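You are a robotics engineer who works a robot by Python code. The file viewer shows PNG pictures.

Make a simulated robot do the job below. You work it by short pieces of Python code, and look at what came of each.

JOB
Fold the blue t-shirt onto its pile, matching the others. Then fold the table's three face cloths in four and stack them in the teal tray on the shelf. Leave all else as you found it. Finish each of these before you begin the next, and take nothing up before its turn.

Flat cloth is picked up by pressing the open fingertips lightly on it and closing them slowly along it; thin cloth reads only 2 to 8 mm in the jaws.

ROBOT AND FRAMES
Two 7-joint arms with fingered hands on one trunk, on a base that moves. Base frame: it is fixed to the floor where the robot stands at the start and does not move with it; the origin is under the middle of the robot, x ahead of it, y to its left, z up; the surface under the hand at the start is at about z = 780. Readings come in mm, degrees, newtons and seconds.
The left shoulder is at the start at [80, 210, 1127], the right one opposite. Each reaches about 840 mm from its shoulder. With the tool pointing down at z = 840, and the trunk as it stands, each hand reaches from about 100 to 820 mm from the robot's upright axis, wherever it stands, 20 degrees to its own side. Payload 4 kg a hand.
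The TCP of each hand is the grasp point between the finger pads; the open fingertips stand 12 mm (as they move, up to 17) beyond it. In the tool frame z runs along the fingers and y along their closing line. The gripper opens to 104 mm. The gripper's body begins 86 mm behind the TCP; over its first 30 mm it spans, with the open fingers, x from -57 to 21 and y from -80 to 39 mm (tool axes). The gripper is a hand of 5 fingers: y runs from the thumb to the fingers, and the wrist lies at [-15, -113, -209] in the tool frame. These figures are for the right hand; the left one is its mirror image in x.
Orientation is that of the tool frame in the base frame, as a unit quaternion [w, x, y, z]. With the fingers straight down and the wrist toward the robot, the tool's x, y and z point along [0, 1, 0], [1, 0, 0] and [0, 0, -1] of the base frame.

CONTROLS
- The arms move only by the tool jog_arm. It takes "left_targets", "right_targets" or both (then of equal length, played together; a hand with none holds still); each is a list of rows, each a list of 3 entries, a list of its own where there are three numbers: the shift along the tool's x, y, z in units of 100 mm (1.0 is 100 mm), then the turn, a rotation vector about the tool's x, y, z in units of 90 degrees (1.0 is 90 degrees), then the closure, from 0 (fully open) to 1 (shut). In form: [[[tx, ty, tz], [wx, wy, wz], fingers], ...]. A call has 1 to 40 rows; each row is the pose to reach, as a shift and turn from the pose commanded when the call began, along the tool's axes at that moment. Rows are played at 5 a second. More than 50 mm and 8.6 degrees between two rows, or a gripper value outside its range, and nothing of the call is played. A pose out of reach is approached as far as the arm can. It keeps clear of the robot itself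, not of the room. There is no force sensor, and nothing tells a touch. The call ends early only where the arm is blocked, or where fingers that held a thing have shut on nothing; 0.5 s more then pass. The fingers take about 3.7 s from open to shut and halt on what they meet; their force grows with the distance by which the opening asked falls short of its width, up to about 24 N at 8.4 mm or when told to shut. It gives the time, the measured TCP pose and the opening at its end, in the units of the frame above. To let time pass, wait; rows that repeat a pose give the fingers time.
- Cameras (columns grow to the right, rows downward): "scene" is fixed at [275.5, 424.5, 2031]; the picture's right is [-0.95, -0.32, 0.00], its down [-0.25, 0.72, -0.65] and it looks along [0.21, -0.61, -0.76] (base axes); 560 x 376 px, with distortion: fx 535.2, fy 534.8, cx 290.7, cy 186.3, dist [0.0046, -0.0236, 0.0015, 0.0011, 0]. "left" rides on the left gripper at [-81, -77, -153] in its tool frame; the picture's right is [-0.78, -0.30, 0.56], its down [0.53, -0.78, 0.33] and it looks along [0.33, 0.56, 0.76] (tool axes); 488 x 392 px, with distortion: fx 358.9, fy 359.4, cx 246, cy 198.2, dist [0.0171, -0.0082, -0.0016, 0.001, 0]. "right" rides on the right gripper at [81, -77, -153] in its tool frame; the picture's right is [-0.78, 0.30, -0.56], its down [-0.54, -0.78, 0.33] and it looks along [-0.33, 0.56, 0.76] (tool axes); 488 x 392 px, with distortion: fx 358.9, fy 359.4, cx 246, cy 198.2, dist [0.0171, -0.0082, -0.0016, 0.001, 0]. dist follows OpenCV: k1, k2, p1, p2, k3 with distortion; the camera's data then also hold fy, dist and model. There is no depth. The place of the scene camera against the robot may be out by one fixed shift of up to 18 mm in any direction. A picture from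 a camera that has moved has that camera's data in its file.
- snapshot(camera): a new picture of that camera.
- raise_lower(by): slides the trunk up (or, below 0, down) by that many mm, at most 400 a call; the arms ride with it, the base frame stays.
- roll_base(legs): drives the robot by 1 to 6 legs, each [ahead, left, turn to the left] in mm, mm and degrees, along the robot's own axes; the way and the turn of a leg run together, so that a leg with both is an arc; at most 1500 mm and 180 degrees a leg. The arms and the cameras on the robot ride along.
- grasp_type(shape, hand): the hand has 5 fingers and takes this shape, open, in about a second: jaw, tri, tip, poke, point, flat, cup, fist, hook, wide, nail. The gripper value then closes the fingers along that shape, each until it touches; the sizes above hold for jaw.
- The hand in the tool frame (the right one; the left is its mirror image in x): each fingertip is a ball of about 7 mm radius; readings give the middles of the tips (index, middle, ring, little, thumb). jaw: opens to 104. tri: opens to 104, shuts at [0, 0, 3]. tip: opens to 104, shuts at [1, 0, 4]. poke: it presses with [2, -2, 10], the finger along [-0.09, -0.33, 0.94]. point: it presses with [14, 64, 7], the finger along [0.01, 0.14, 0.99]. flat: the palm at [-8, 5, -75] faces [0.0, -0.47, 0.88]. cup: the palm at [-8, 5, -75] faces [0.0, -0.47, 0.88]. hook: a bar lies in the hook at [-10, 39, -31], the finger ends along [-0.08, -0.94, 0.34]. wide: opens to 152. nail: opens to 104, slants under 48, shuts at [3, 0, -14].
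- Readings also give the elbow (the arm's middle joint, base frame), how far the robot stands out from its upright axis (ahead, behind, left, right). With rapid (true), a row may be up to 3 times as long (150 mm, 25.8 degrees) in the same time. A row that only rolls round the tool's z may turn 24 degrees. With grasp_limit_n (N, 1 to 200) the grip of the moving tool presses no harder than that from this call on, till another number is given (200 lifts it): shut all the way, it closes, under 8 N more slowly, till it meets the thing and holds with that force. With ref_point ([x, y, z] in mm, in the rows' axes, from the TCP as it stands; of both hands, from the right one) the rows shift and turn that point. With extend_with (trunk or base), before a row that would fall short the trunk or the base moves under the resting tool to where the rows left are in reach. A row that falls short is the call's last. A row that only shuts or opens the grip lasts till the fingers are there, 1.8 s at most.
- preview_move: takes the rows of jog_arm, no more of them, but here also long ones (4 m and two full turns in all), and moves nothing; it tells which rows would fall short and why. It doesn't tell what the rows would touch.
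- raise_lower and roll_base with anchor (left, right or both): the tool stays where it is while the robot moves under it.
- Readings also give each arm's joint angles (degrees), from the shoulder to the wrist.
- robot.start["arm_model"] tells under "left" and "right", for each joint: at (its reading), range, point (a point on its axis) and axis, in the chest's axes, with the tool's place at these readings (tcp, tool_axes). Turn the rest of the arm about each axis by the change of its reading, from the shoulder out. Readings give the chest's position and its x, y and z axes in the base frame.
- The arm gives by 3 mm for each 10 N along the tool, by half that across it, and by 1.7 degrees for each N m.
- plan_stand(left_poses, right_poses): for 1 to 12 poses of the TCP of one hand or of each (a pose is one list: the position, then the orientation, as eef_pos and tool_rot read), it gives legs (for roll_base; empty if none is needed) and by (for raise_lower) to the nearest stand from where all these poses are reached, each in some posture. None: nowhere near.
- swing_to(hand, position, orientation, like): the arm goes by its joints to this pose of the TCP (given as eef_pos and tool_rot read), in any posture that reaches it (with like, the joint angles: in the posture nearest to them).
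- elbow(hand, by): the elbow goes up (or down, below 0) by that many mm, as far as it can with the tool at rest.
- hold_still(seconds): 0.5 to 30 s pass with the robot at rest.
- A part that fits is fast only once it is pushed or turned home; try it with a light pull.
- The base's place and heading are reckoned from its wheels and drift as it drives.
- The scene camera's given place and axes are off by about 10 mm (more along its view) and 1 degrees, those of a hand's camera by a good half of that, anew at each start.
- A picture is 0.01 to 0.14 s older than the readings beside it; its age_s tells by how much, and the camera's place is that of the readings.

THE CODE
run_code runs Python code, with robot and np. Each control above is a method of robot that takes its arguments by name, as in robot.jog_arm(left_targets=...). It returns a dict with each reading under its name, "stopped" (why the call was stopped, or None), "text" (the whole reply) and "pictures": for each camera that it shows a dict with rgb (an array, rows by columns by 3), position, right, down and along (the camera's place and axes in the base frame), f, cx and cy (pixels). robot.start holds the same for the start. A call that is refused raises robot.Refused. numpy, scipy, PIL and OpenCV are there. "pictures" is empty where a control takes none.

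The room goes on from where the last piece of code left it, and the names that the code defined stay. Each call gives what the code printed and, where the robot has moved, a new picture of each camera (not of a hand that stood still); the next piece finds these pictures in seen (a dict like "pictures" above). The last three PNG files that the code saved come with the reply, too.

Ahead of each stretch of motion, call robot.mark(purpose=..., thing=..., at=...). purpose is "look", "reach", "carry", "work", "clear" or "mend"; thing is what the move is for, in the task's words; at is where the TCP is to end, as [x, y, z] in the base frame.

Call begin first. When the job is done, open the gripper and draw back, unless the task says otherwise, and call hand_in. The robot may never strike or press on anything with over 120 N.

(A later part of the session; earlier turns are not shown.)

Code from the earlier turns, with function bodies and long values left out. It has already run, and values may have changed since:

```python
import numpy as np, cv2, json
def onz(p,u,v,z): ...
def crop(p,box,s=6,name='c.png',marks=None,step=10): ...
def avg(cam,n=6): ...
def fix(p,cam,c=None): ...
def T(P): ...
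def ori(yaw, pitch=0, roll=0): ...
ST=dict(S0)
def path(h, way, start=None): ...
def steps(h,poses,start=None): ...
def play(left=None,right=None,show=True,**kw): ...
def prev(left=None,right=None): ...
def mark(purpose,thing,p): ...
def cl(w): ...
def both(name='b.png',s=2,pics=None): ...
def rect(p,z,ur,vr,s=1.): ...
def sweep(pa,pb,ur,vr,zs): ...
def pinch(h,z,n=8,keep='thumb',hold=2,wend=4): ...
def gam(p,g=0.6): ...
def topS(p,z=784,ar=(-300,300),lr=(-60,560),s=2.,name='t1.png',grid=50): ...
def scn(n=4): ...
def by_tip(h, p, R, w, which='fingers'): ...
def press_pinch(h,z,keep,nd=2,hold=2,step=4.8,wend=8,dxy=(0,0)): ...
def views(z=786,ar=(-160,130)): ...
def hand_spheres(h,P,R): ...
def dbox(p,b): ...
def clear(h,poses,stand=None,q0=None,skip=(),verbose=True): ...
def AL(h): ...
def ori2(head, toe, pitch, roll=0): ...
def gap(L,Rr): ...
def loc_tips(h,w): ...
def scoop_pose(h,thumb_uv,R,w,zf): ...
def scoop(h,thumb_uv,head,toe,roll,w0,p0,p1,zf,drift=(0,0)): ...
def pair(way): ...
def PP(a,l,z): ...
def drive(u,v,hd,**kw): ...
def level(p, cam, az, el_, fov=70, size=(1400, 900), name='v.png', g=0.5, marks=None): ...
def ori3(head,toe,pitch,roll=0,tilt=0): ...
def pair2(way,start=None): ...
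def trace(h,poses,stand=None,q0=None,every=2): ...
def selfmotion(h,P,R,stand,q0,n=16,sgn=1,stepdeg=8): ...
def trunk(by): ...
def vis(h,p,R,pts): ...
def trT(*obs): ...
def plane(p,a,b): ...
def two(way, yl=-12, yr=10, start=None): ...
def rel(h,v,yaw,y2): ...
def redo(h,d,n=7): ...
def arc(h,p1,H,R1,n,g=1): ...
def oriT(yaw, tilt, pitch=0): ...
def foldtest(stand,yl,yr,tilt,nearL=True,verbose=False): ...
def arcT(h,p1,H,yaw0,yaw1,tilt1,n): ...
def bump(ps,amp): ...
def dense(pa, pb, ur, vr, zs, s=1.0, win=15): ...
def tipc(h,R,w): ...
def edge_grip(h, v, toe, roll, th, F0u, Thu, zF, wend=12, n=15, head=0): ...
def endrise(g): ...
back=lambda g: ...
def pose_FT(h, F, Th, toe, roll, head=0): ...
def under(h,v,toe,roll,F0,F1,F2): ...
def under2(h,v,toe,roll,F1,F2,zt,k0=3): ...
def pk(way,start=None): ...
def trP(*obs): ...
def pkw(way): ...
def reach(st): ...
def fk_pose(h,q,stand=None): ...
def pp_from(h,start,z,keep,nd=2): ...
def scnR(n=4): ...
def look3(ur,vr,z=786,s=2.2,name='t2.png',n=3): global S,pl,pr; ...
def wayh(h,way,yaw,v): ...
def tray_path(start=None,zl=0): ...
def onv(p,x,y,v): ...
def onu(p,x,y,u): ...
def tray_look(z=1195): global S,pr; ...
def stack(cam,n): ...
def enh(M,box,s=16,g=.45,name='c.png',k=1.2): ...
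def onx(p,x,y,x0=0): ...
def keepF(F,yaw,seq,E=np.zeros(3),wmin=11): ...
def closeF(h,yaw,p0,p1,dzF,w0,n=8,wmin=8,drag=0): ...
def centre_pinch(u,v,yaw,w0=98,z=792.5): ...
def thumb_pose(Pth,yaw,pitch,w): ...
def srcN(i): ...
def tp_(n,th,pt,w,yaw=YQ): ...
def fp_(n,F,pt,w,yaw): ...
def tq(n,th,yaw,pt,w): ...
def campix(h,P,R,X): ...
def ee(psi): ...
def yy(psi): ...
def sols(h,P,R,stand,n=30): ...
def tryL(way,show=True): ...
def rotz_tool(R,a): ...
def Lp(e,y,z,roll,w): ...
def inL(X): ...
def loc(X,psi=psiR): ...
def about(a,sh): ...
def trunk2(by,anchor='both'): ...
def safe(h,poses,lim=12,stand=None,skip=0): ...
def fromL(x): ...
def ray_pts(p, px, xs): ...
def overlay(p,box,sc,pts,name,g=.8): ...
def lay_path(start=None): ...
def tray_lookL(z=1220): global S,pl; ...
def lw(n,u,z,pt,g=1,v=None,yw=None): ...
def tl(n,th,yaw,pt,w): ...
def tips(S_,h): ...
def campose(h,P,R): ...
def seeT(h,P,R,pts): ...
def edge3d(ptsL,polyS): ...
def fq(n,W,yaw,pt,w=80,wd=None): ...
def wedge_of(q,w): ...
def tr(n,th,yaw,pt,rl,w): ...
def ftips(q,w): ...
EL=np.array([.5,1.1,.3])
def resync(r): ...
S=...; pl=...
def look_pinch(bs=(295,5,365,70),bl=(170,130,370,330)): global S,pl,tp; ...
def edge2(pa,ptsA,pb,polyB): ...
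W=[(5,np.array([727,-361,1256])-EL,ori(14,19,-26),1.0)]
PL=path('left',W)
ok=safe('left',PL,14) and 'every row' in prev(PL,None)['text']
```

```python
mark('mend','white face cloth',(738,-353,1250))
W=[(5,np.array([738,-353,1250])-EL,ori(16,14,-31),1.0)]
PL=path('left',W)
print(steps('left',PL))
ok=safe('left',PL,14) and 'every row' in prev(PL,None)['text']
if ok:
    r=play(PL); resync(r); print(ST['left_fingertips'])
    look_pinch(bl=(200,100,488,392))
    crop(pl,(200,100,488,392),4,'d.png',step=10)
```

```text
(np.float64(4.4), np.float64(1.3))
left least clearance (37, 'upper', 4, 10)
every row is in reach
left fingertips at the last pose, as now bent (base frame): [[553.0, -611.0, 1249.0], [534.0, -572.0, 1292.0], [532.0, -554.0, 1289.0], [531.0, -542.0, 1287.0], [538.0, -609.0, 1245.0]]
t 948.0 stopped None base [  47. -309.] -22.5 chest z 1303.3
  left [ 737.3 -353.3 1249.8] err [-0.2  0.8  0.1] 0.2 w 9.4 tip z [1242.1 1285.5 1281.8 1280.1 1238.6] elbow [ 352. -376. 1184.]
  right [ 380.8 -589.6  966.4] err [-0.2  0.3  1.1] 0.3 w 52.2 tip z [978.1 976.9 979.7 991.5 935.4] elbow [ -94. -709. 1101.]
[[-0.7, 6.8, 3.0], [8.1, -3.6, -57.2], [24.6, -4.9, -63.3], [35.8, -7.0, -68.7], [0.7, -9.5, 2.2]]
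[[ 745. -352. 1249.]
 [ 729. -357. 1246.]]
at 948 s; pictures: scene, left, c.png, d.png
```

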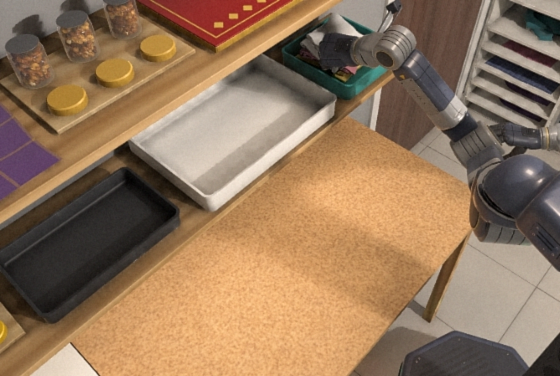

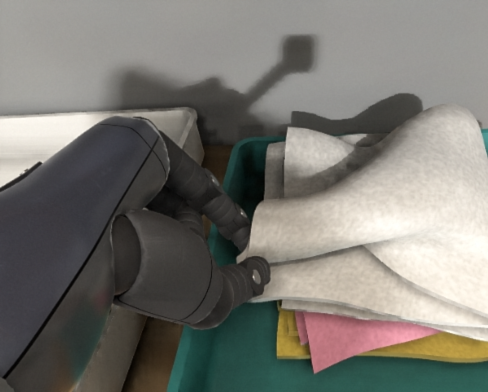

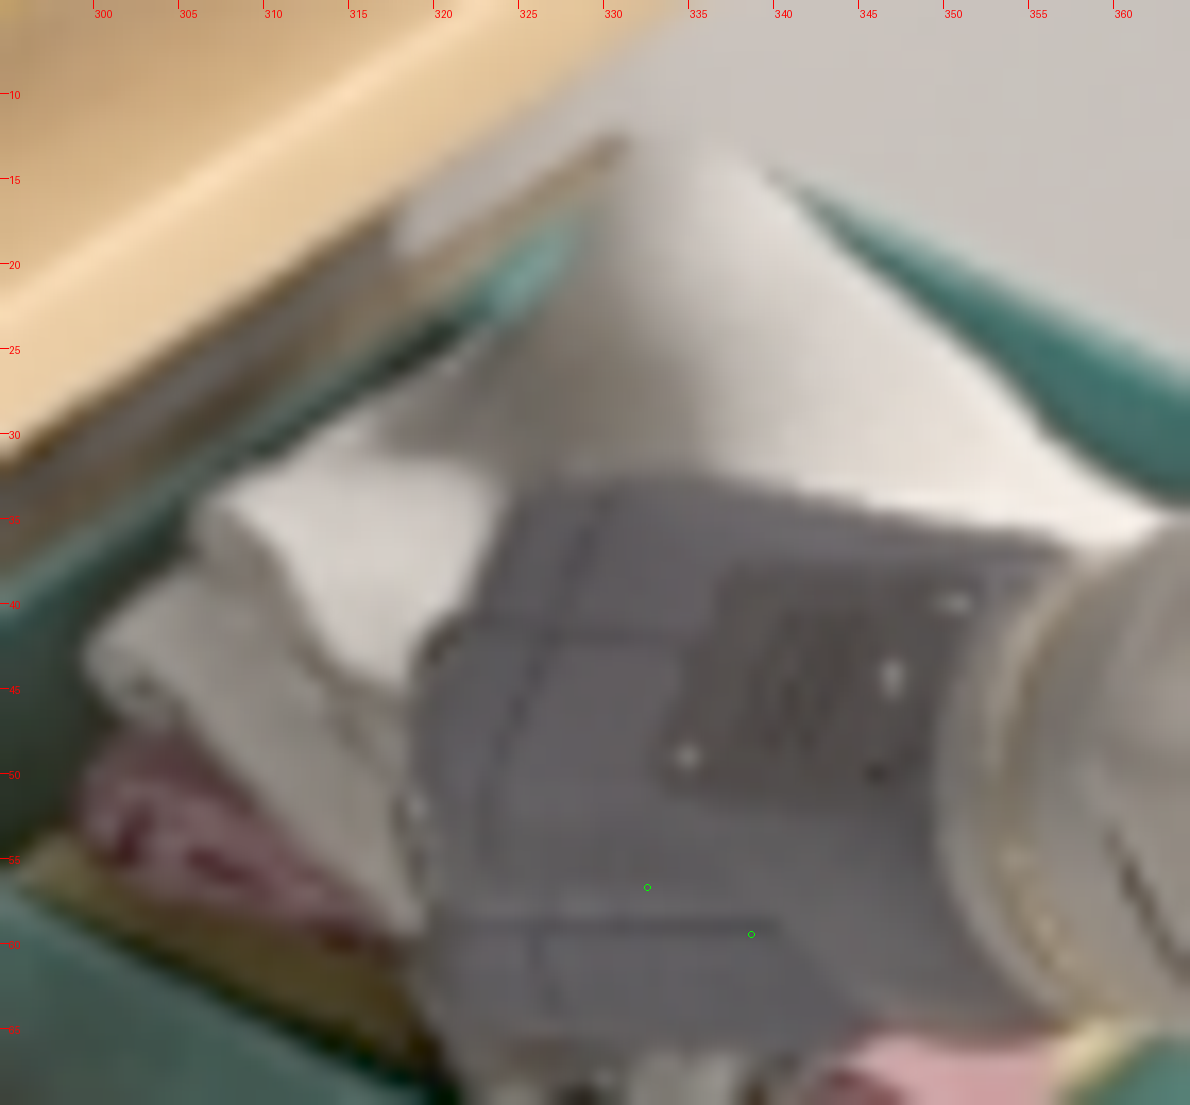

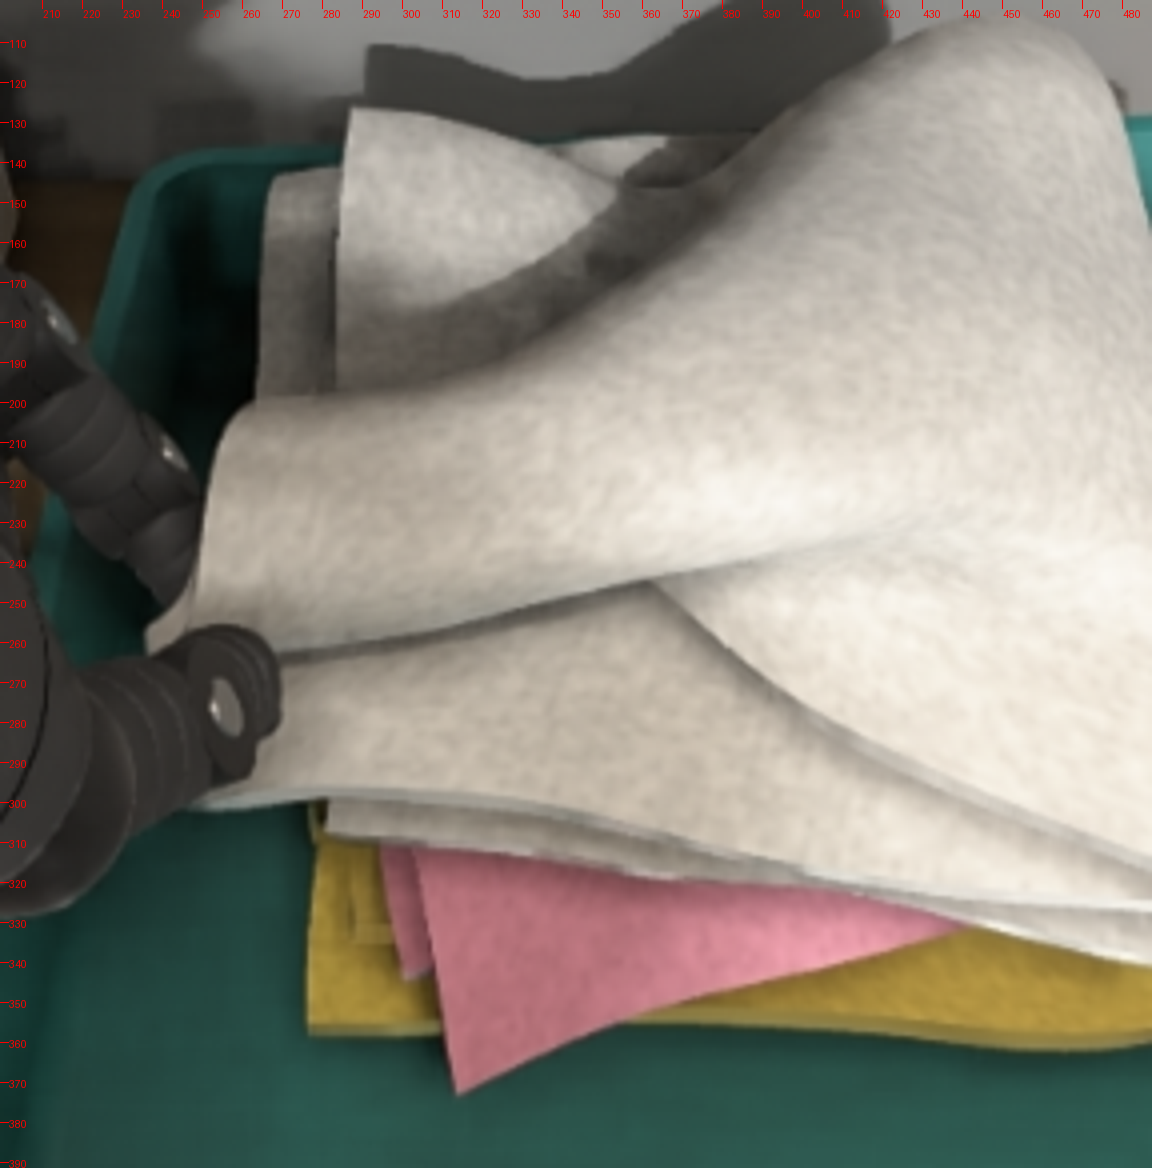

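```python
mark('mend','white face cloth',(742,-358,1273))
W=[(5,np.array([742,-358,1273])-EL,ori(16,17,-31),1.0)]
PL=path('left',W)
print(steps('left',PL))
ok=safe('left',PL,14) and 'every row' in prev(PL,None)['text']
if ok:
    r=play(PL); resync(r); print(ST['left_fingertips'])
    look_pinch(bl=(200,100,488,392))
    crop(pl,(200,100,488,392),4,'d.png',step=10)
```

```text
(np.float64(7.1), np.float64(0.6))
left least clearance (21, 'upper', 4, 10)
every row is in reach
left fingertips at the last pose, as now bent (base frame): [[555.0, -617.0, 1272.0], [532.0, -578.0, 1314.0], [530.0, -560.0, 1311.0], [529.0, -548.0, 1309.0], [540.0, -615.0, 1268.0]]
t 949.3 stopped None base [  47. -309.] -22.5 chest z 1303.3
  left [ 741.2 -358.3 1273. ] err [-0.3  0.8  0.3] 0.2 w 9.4 tip z [1265.6 1307.7 1303.8 1301.9 1261.4] elbow [ 353. -379. 1191.]
  right [ 380.7 -589.6  966.5] err [-0.3  0.3  1.2] 0.3 w 52.2 tip z [978.2 977.  979.8 991.6 935.5] elbow [ -94. -709. 1101.]
[[-0.7, 6.8, 3.0], [8.1, -3.6, -57.2], [24.6, -4.9, -63.3], [35.8, -7.0, -68.7], [0.7, -9.5, 2.2]]
[[ 749. -357. 1273.]
 [ 734. -362. 1268.]]
at 949 s; pictures: scene, left, c.png, d.png
```

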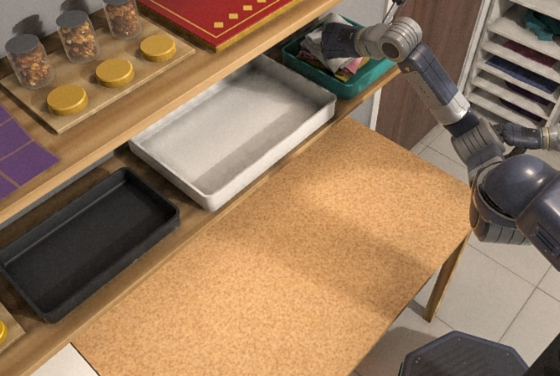

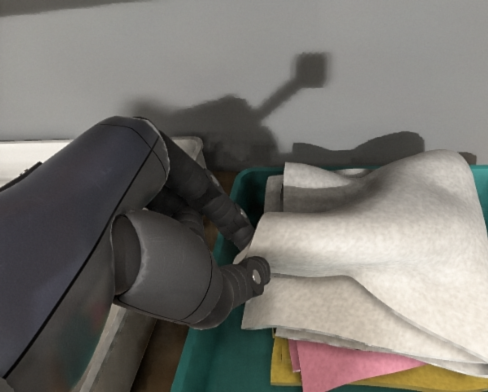

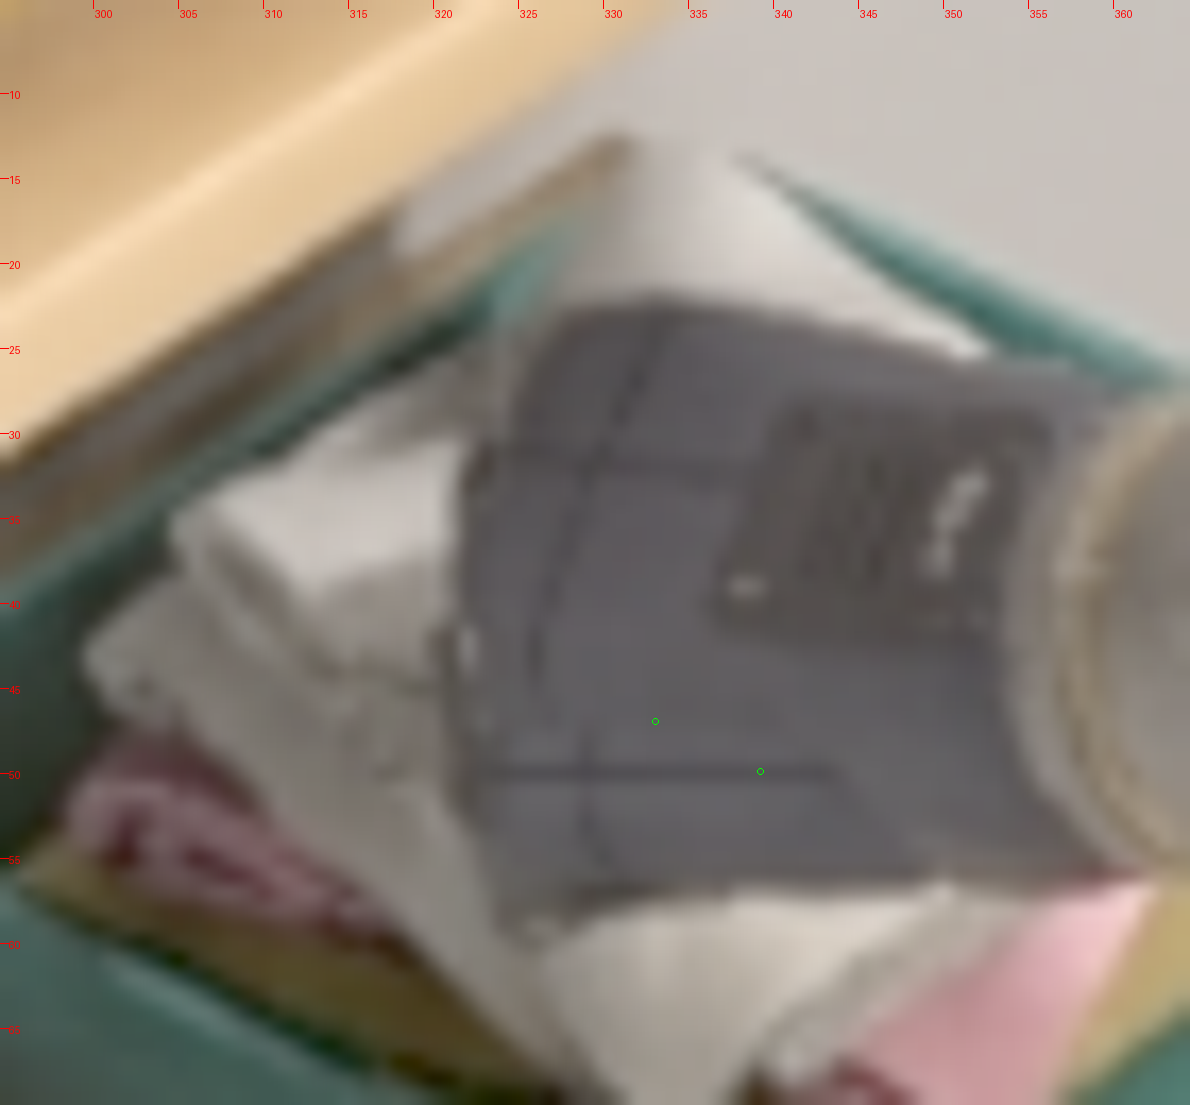

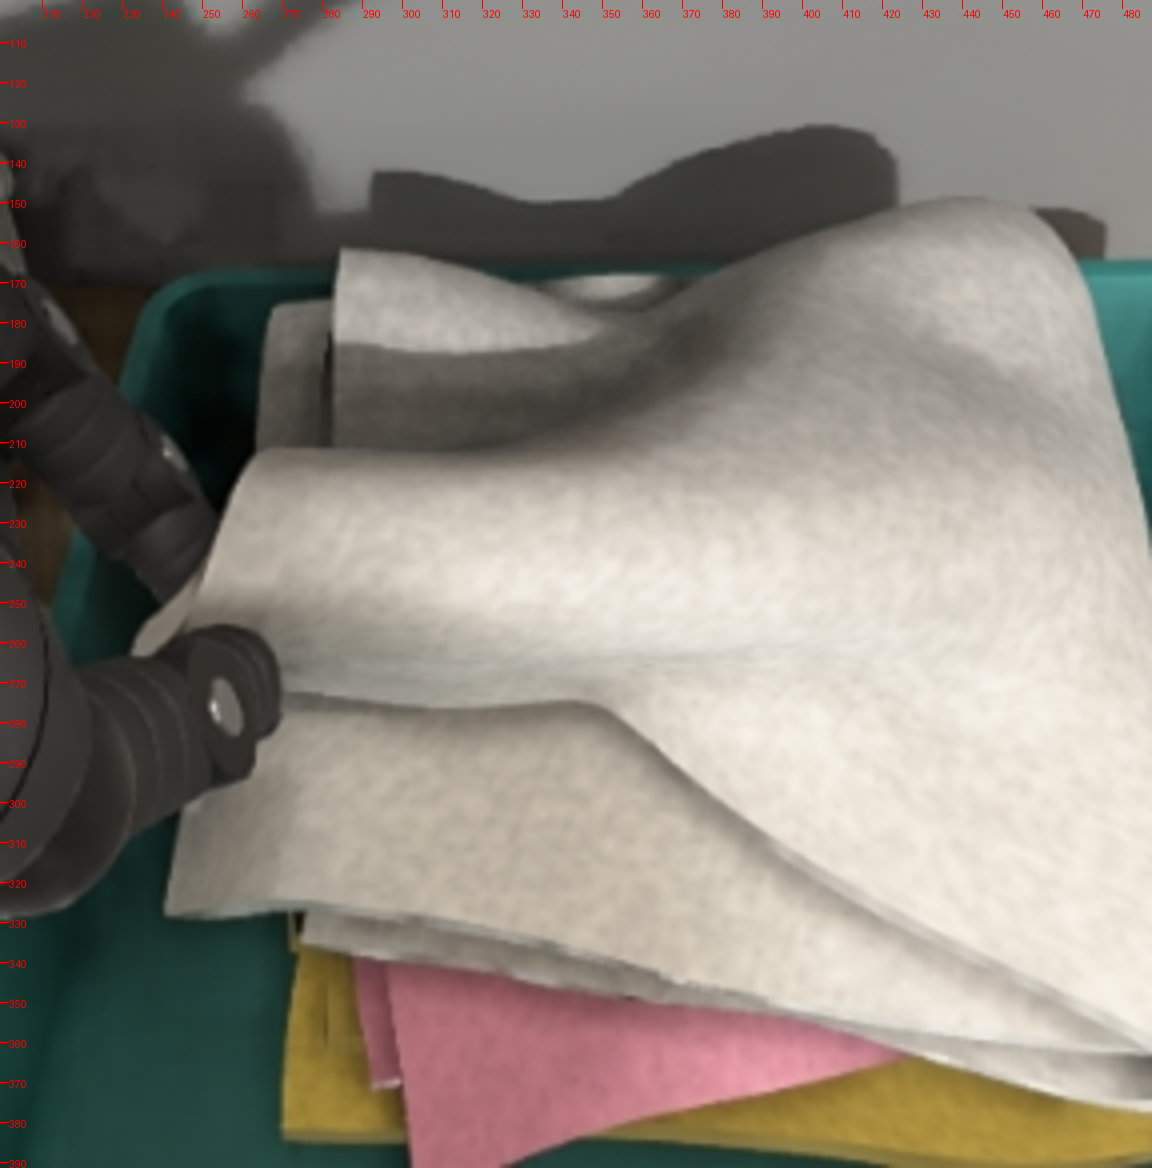

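```python
mark('clear','white face cloth',(712,-360,1270))
R_=ori(16,19,-29)
W=[(4,np.array([727,-364,1269])-EL,R_,cl(26)),
   (4,np.array([712,-362,1269])-EL,R_,cl(36)),
   (1,np.array([712,-362,1269])-EL,R_,cl(36))]
PL=path('left',W)
print(steps('left',PL))
ok=safe('left',PL,14) and 'every row' in prev(PL,None)['text']
if ok:
    r=play(PL,grasp_limit_n=200); resync(r); print(ST['left_fingertips'])
    look_pinch(bl=(200,100,488,392))
    crop(pl,(200,100,488,392),4,'d.png',step=10)
```

```text
(np.float64(5.5), np.float64(0.7))
left least clearance (24, 'upper', 0, 10)
every row is in reach
left fingertips at the last pose, as now bent (base frame): [[526.0, -609.0, 1269.0], [501.0, -572.0, 1311.0], [499.0, -554.0, 1308.0], [498.0, -542.0, 1306.0], [511.0, -607.0, 1264.0]]
t 951.4 stopped None base [  47. -309.] -22.5 chest z 1303.3
  left [ 711.6 -361.9 1268.8] err [0.1 1.2 0.1] 0.2 w 36.9 tip z [1265.8 1294.5 1293.9 1293.2 1252.3] elbow [ 332. -382. 1173.]
  right [ 380.7 -589.6  966.4] err [-0.3  0.3  1.1] 0.3 w 52.2 tip z [978.1 976.9 979.7 991.5 935.4] elbow [ -93. -708. 1101.]
[[-0.8, 25.5, 4.4], [9.2, -4.8, -46.6], [24.5, -7.2, -55.7], [35.2, -7.8, -61.4], [-0.2, -25.9, 2.7]]
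[[ 736. -354. 1273.]
 [ 690. -374. 1259.]]
at 951 s; pictures: scene, left, c.png, d.png
```

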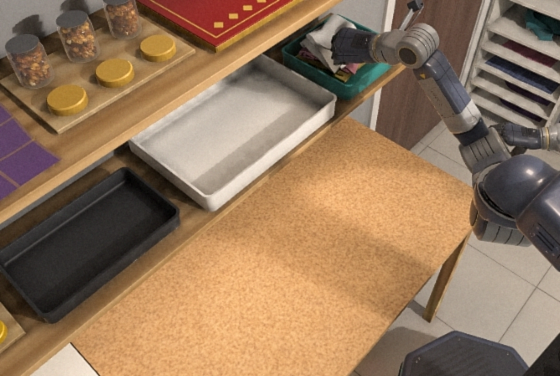

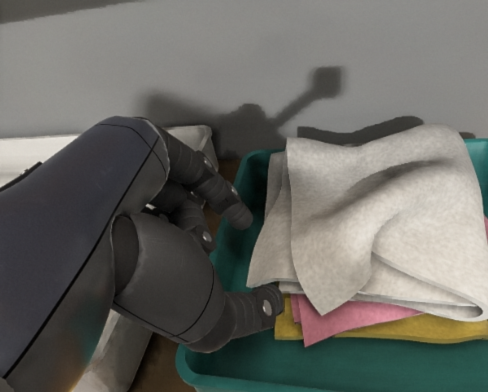

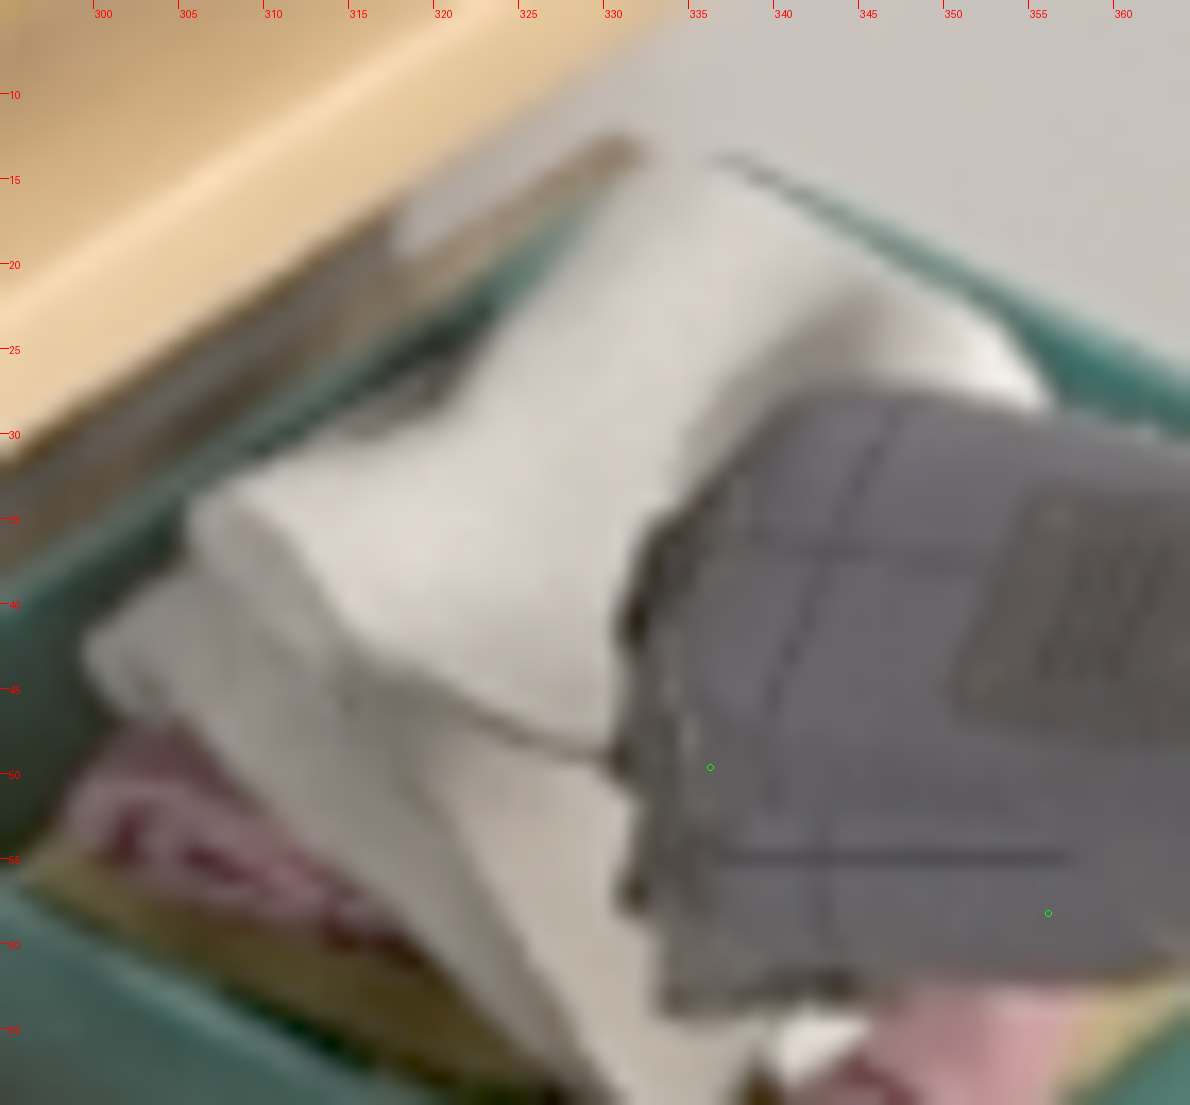

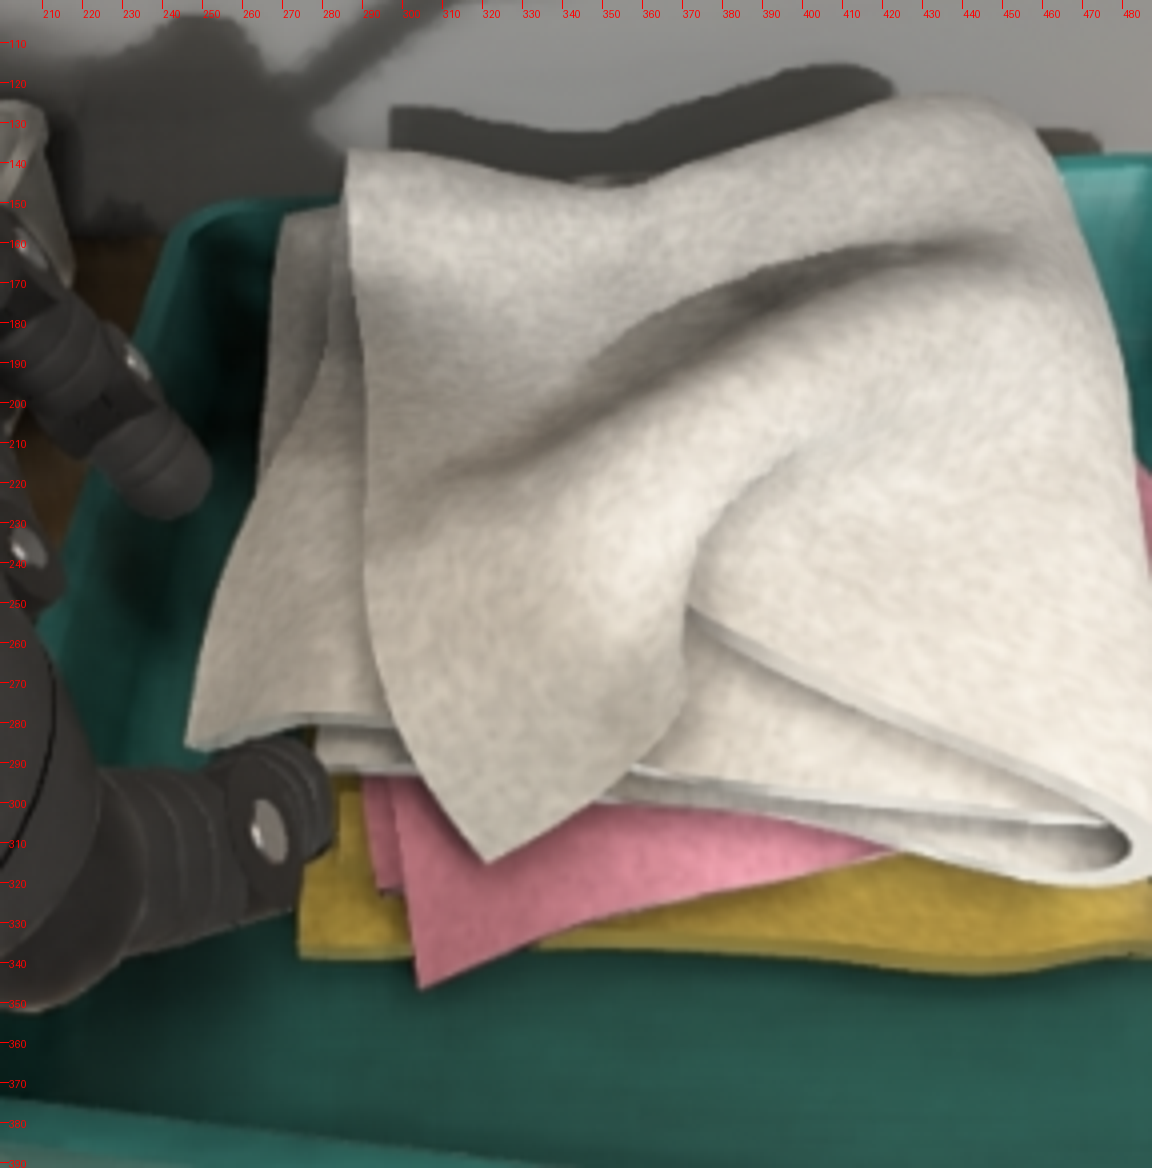

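```python
plA=pl
mark('clear','white face cloth',(655,-392,1312))
W=[(3,np.array([698,-364,1284])-EL,ori(12,23,-22),cl(38)),
   (7,np.array([655,-392,1312])-EL,ori(0,33,0),cl(40))]
PL=path('left',W)
print(steps('left',PL))
ok=safe('left',PL,14) and 'every row' in prev(PL,None)['text']
if ok:
    r=play(PL); resync(r)
    S=scnR(24); pl=fix(avg('left',16),'left')
    crop(gam(S,.55),(290,5,380,85),14,'c.png',step=5)
    crop(pl,(220,100,488,340),4,'d.png',step=10)
```

```text
(np.float64(11.2), np.float64(3.7))
left least clearance (48, 'upper', 9, 4)
every row is in reach
left fingertips at the last pose, as now bent (base frame): [[475.0, -622.0, 1322.0], [431.0, -593.0, 1349.0], [431.0, -576.0, 1354.0], [431.0, -564.0, 1359.0], [436.0, -605.0, 1295.0]]
t 953.8 stopped None base [  47. -309.] -22.5 chest z 1302.8
  left [ 653.9 -391.8 1311.3] err [-0.6  1.3 -0.4] 0.1 w 39.0 tip z [1316.  1340.8 1347.1 1351.5 1286.8] elbow [ 310. -382. 1156.]
  right [ 380.8 -589.6  966.4] err [-0.2  0.3  1.1] 0.3 w 52.2 tip z [978.1 976.9 979.7 991.5 935.4] elbow [ -93. -709. 1101.]
at 954 s; pictures: scene, left, c.png, d.png
```

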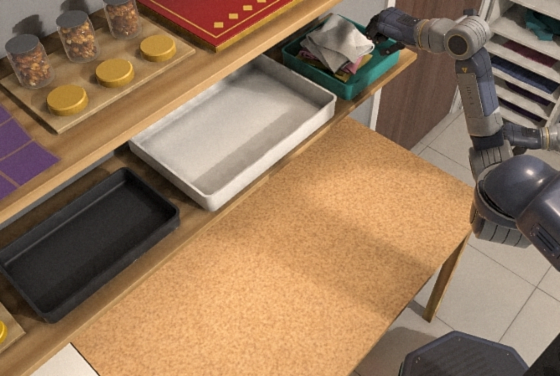

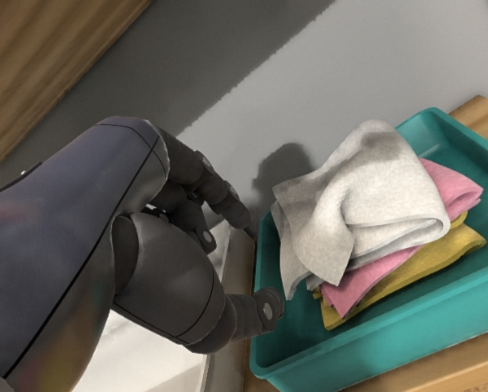

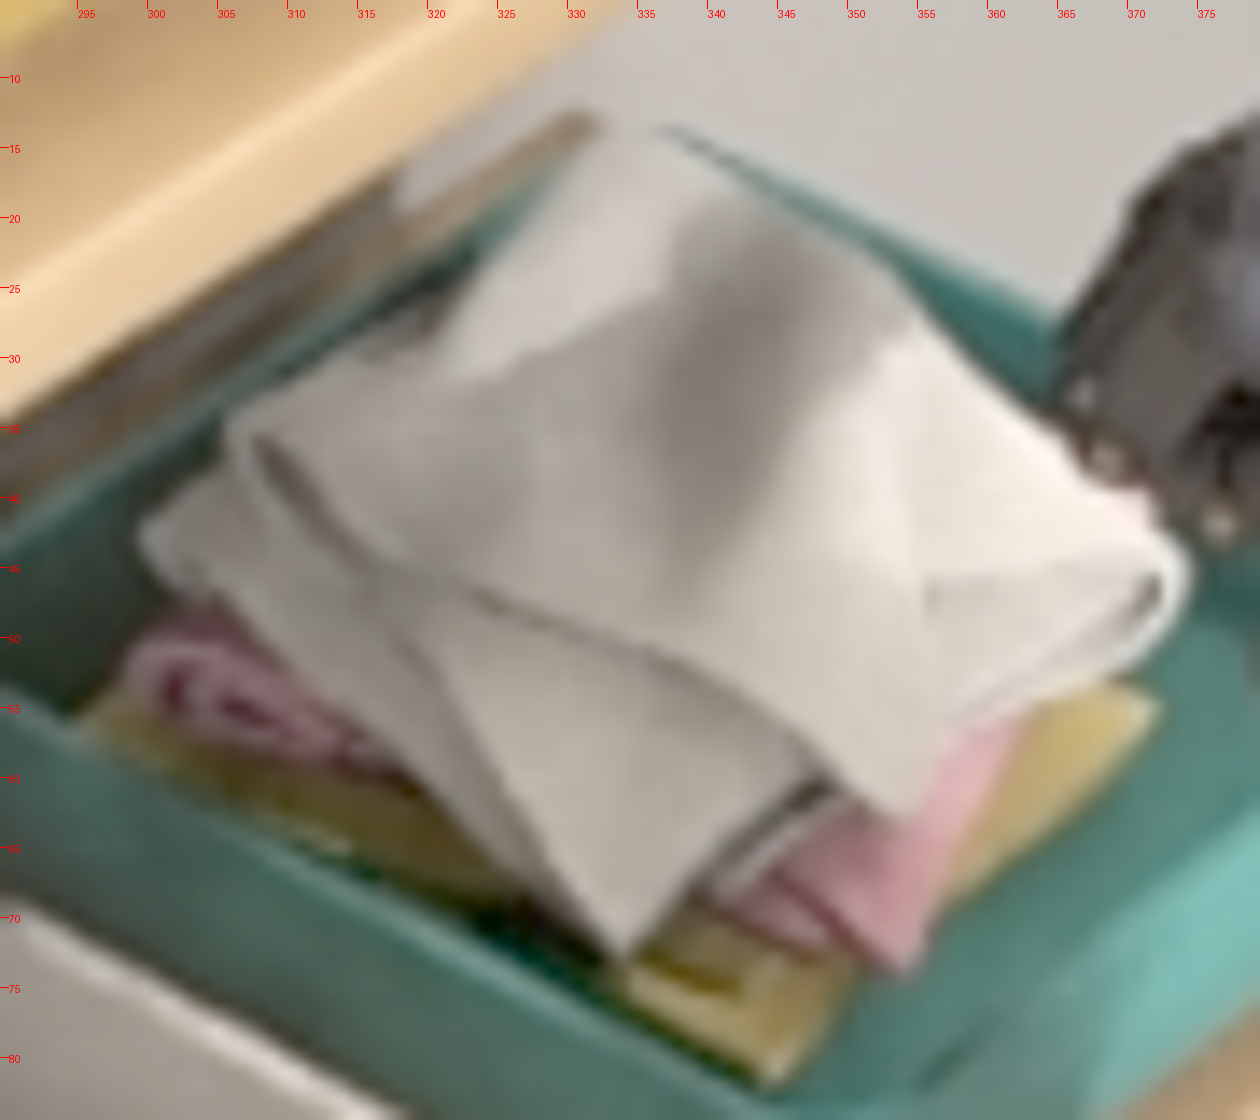

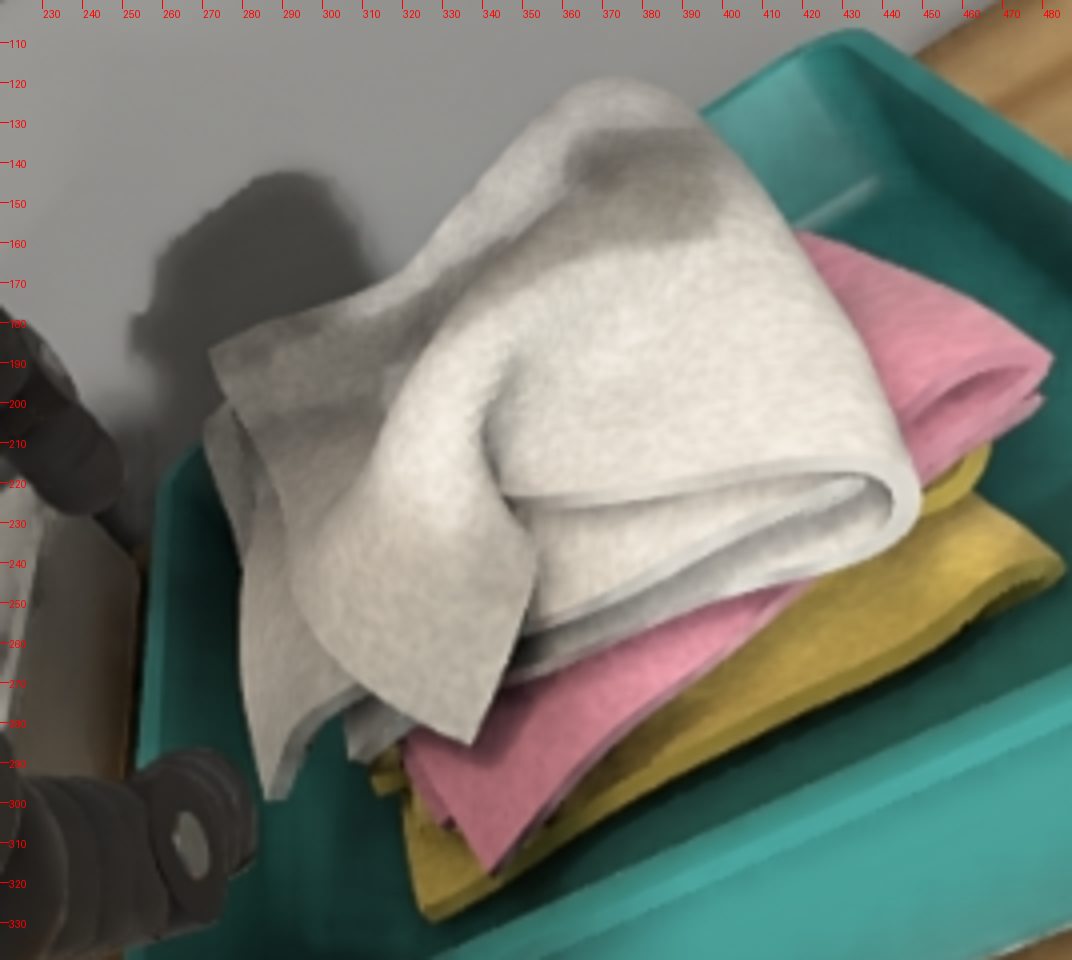

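```python
print('P1',trT((S,353.5,63),(pl,337,285.5)),trT((plA,321,314.5),(pl,337,285.5)),trT((S,353.5,63),(plA,321,314.5),(pl,337,285.5)))
print('P2',trT((S,334,73),(pl,286,299),(plA,247,286)))
print('P4',trT((S,341,68),(pl,307.5,289),(plA,279,291)))
print('FL top',trT((S,306,35),(pl,272,187),(plA,287,138)))
print('left edge'); edge3d([(279,202),(288,221),(292,238),(295,252),(305,267),(320,278)],[(307,35),(311,40),(316,45),(323,47),(331,50),(340,53),(346,57),(350,61),(353.5,63)])
print('near edge flap'); edge3d([(341,275),(347,263),(352,247),(353,237),(349,228)],[(353.5,63),(356.5,59),(356.3,54),(355.7,50),(355,46),(353,43)])
print('near edge right'); edge3d([(352,226),(370,224),(395,219),(420,215)],[(354,47),(357,46.5),(362,45.3),(368,44),(372,43.5)])
print('ply2 near'); edge3d([(308,272),(352,258),(375,250),(400,236)],[(334,73),(338,67),(342,63),(348,59.5),(357,55),(364,51),(371,45.5)])
```

```text
P1 (array([ 712.3, -397.6, 1218.9]), array([1.8, 1.8])) (array([ 708.8, -397.7, 1219.3]), array([0.3, 0.3])) (array([ 710.9, -397.5, 1218.9]), array([2.7, 1.8, 0.9]))
P2 (array([ 732.6, -346.1, 1210.6]), array([0.5, 0.9, 0.5]))
P4 (array([ 728.8, -369.3, 1213.1]), array([0.7, 0.2, 1. ]))
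FL top (array([ 843.7, -368.4, 1259. ]), array([0.9, 1.5, 0.8]))
left edge
(279, 202) (array([ 826.4, -369. , 1249.4]), array([0., 0.]))
(288, 221) (array([ 793.2, -374. , 1242.7]), array([0.1, 0.1]))
(292, 238) (array([ 759.3, -378. , 1244.4]), array([0., 0.]))
(295, 252) (array([ 737.7, -379.8, 1244.7]), array([0., 0.]))
(305, 267) (array([ 723.1, -383.4, 1237.8]), array([0.1, 0.1]))
(320, 278) (array([ 715.1, -389.6, 1228.1]), array([0.1, 0.1]))
near edge flap
(341, 275) (array([ 714. , -404.2, 1222.1]), array([0., 0.]))
(347, 263) (array([ 716.7, -413.1, 1227.1]), array([0., 0.]))
(352, 247) (array([ 724.8, -421.7, 1231.4]), array([0.1, 0.1]))
(353, 237) (array([ 729.8, -426.1, 1235.2]), array([0., 0.]))
(349, 228) (array([ 733. , -427.3, 1241.7]), array([0., 0.]))
near edge right
(352, 226) (array([ 735.4, -429.7, 1240.4]), array([0., 0.]))
(370, 224) (array([ 706.1, -445.3, 1254.4]), array([0., 0.]))
(395, 219) (array([ 708.2, -459.8, 1246.7]), array([0., 0.]))
(420, 215) (array([ 715.3, -474.1, 1235.3]), array([0.7, 0.7]))
ply2 near
(308, 272) (array([ 724.7, -381.6, 1231. ]), array([0., 0.]))
(352, 258) (array([ 737.3, -413.2, 1212.8]), array([0., 0.]))
(375, 250) (array([ 738.8, -431.4, 1207.7]), array([0., 0.]))
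(400, 236) (array([ 723.7, -454.5, 1220.2]), array([0., 0.]))
at 954 s; pictures: none, as the robot has not moved
```

```python
S1,pl1=S,pl
W=[tl(8,(690,-356,1280),-24,42,36),
   tl(5,(714,-352,1256),-38,46,34),
   tl(4,(725,-360,1240),-38,46,34)]
PL=path('left',W)
print(steps('left',PL))
for q in W: print(q[1].round(0),ftips(q,104.5*(1-q[3]))[0::4])
ok=safe('left',PL,14) and 'every row' in prev(PL,None)['text']
print(ok)
clear('left',PL)
W2=W+[tl(4,(741,-388,1242),-38,46,30),tl(4,(741,-388,1244),-38,46,0),tl(5,(767,-365,1244),-38,46,0),tl(5,(762,-340,1242),-38,46,30)]
PL2=path('left',W2); safe('left',PL2,14); prev(PL2,None); clear('left',PL2)
```

```text
(np.float64(10.1), np.float64(3.2))
[ 705. -364. 1298.] [[722.0, -377.0, 1313.0], [690.0, -356.0, 1280.0]]
[ 725. -362. 1275.] [[737.0, -378.0, 1290.0], [714.0, -352.0, 1256.0]]
[ 736. -370. 1259.] [[748.0, -386.0, 1274.0], [725.0, -360.0, 1240.0]]
left least clearance (18, 'tray_near', 16, 7)
every row is in reach
left fingertips at the last pose, as now bent (base frame): [[549.0, -641.0, 1275.0], [529.0, -587.0, 1288.0], [539.0, -572.0, 1292.0], [545.0, -561.0, 1296.0], [531.0, -608.0, 1237.0]]
True
left ik err 0.0 {'shelf': (56, 16, 7), 'upper': (48, 0, 4), 'tray_near': (18, 16, 7)} q [-23.  57.  49.  96.  14. -74. -48.]
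left least clearance (12, 'tray_near', 24, 7)
every row is in reach
left fingertips at the last pose, as now bent (base frame): [[590.0, -635.0, 1275.0], [570.0, -581.0, 1289.0], [580.0, -566.0, 1292.0], [586.0, -556.0, 1296.0], [572.0, -603.0, 1238.0]]
left ik err 0.0 {'shelf': (48, 24, 7), 'upper': (48, 0, 4), 'tray_near': (12, 24, 7)} q [-11.  56.  39.  88.  22. -71. -44.]
at 954 s; pictures: scene
```

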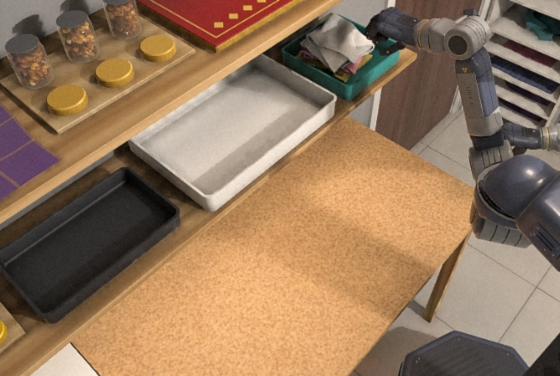

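```python
mark('mend','white face cloth',(736,-370,1259))
PL=path('left',W)
if safe('left',PL,14):
    r=play(PL); resync(r); print(ST['left_fingertips'])
    look_pinch(bs=(300,15,370,80),bl=(200,160,400,360))
```

```text
left least clearance (18, 'tray_near', 16, 7)
t 957.7 stopped None base [  47. -309.] -22.5 chest z 1303.8
  left [ 735.9 -369.1 1259.1] err [-0.4  1.2  0.4] 0.2 w 31.0 tip z [1266.5 1281.  1286.3 1288.3 1231.7] elbow [ 367. -313. 1117.]
  right [ 380.7 -589.4  966.5] err [-0.3  0.5  1.2] 0.3 w 52.2 tip z [978.2 977.  979.8 991.6 935.5] elbow [ -93. -708. 1101.]
[[-0.8, 23.9, 4.1], [9.2, -4.8, -46.6], [25.3, -7.1, -56.5], [35.9, -8.3, -60.7], [0.2, -24.9, 3.5]]
[[ 751. -382. 1273.]
 [ 724. -360. 1239.]]
at 958 s; pictures: scene, left, c.png, d.png
```

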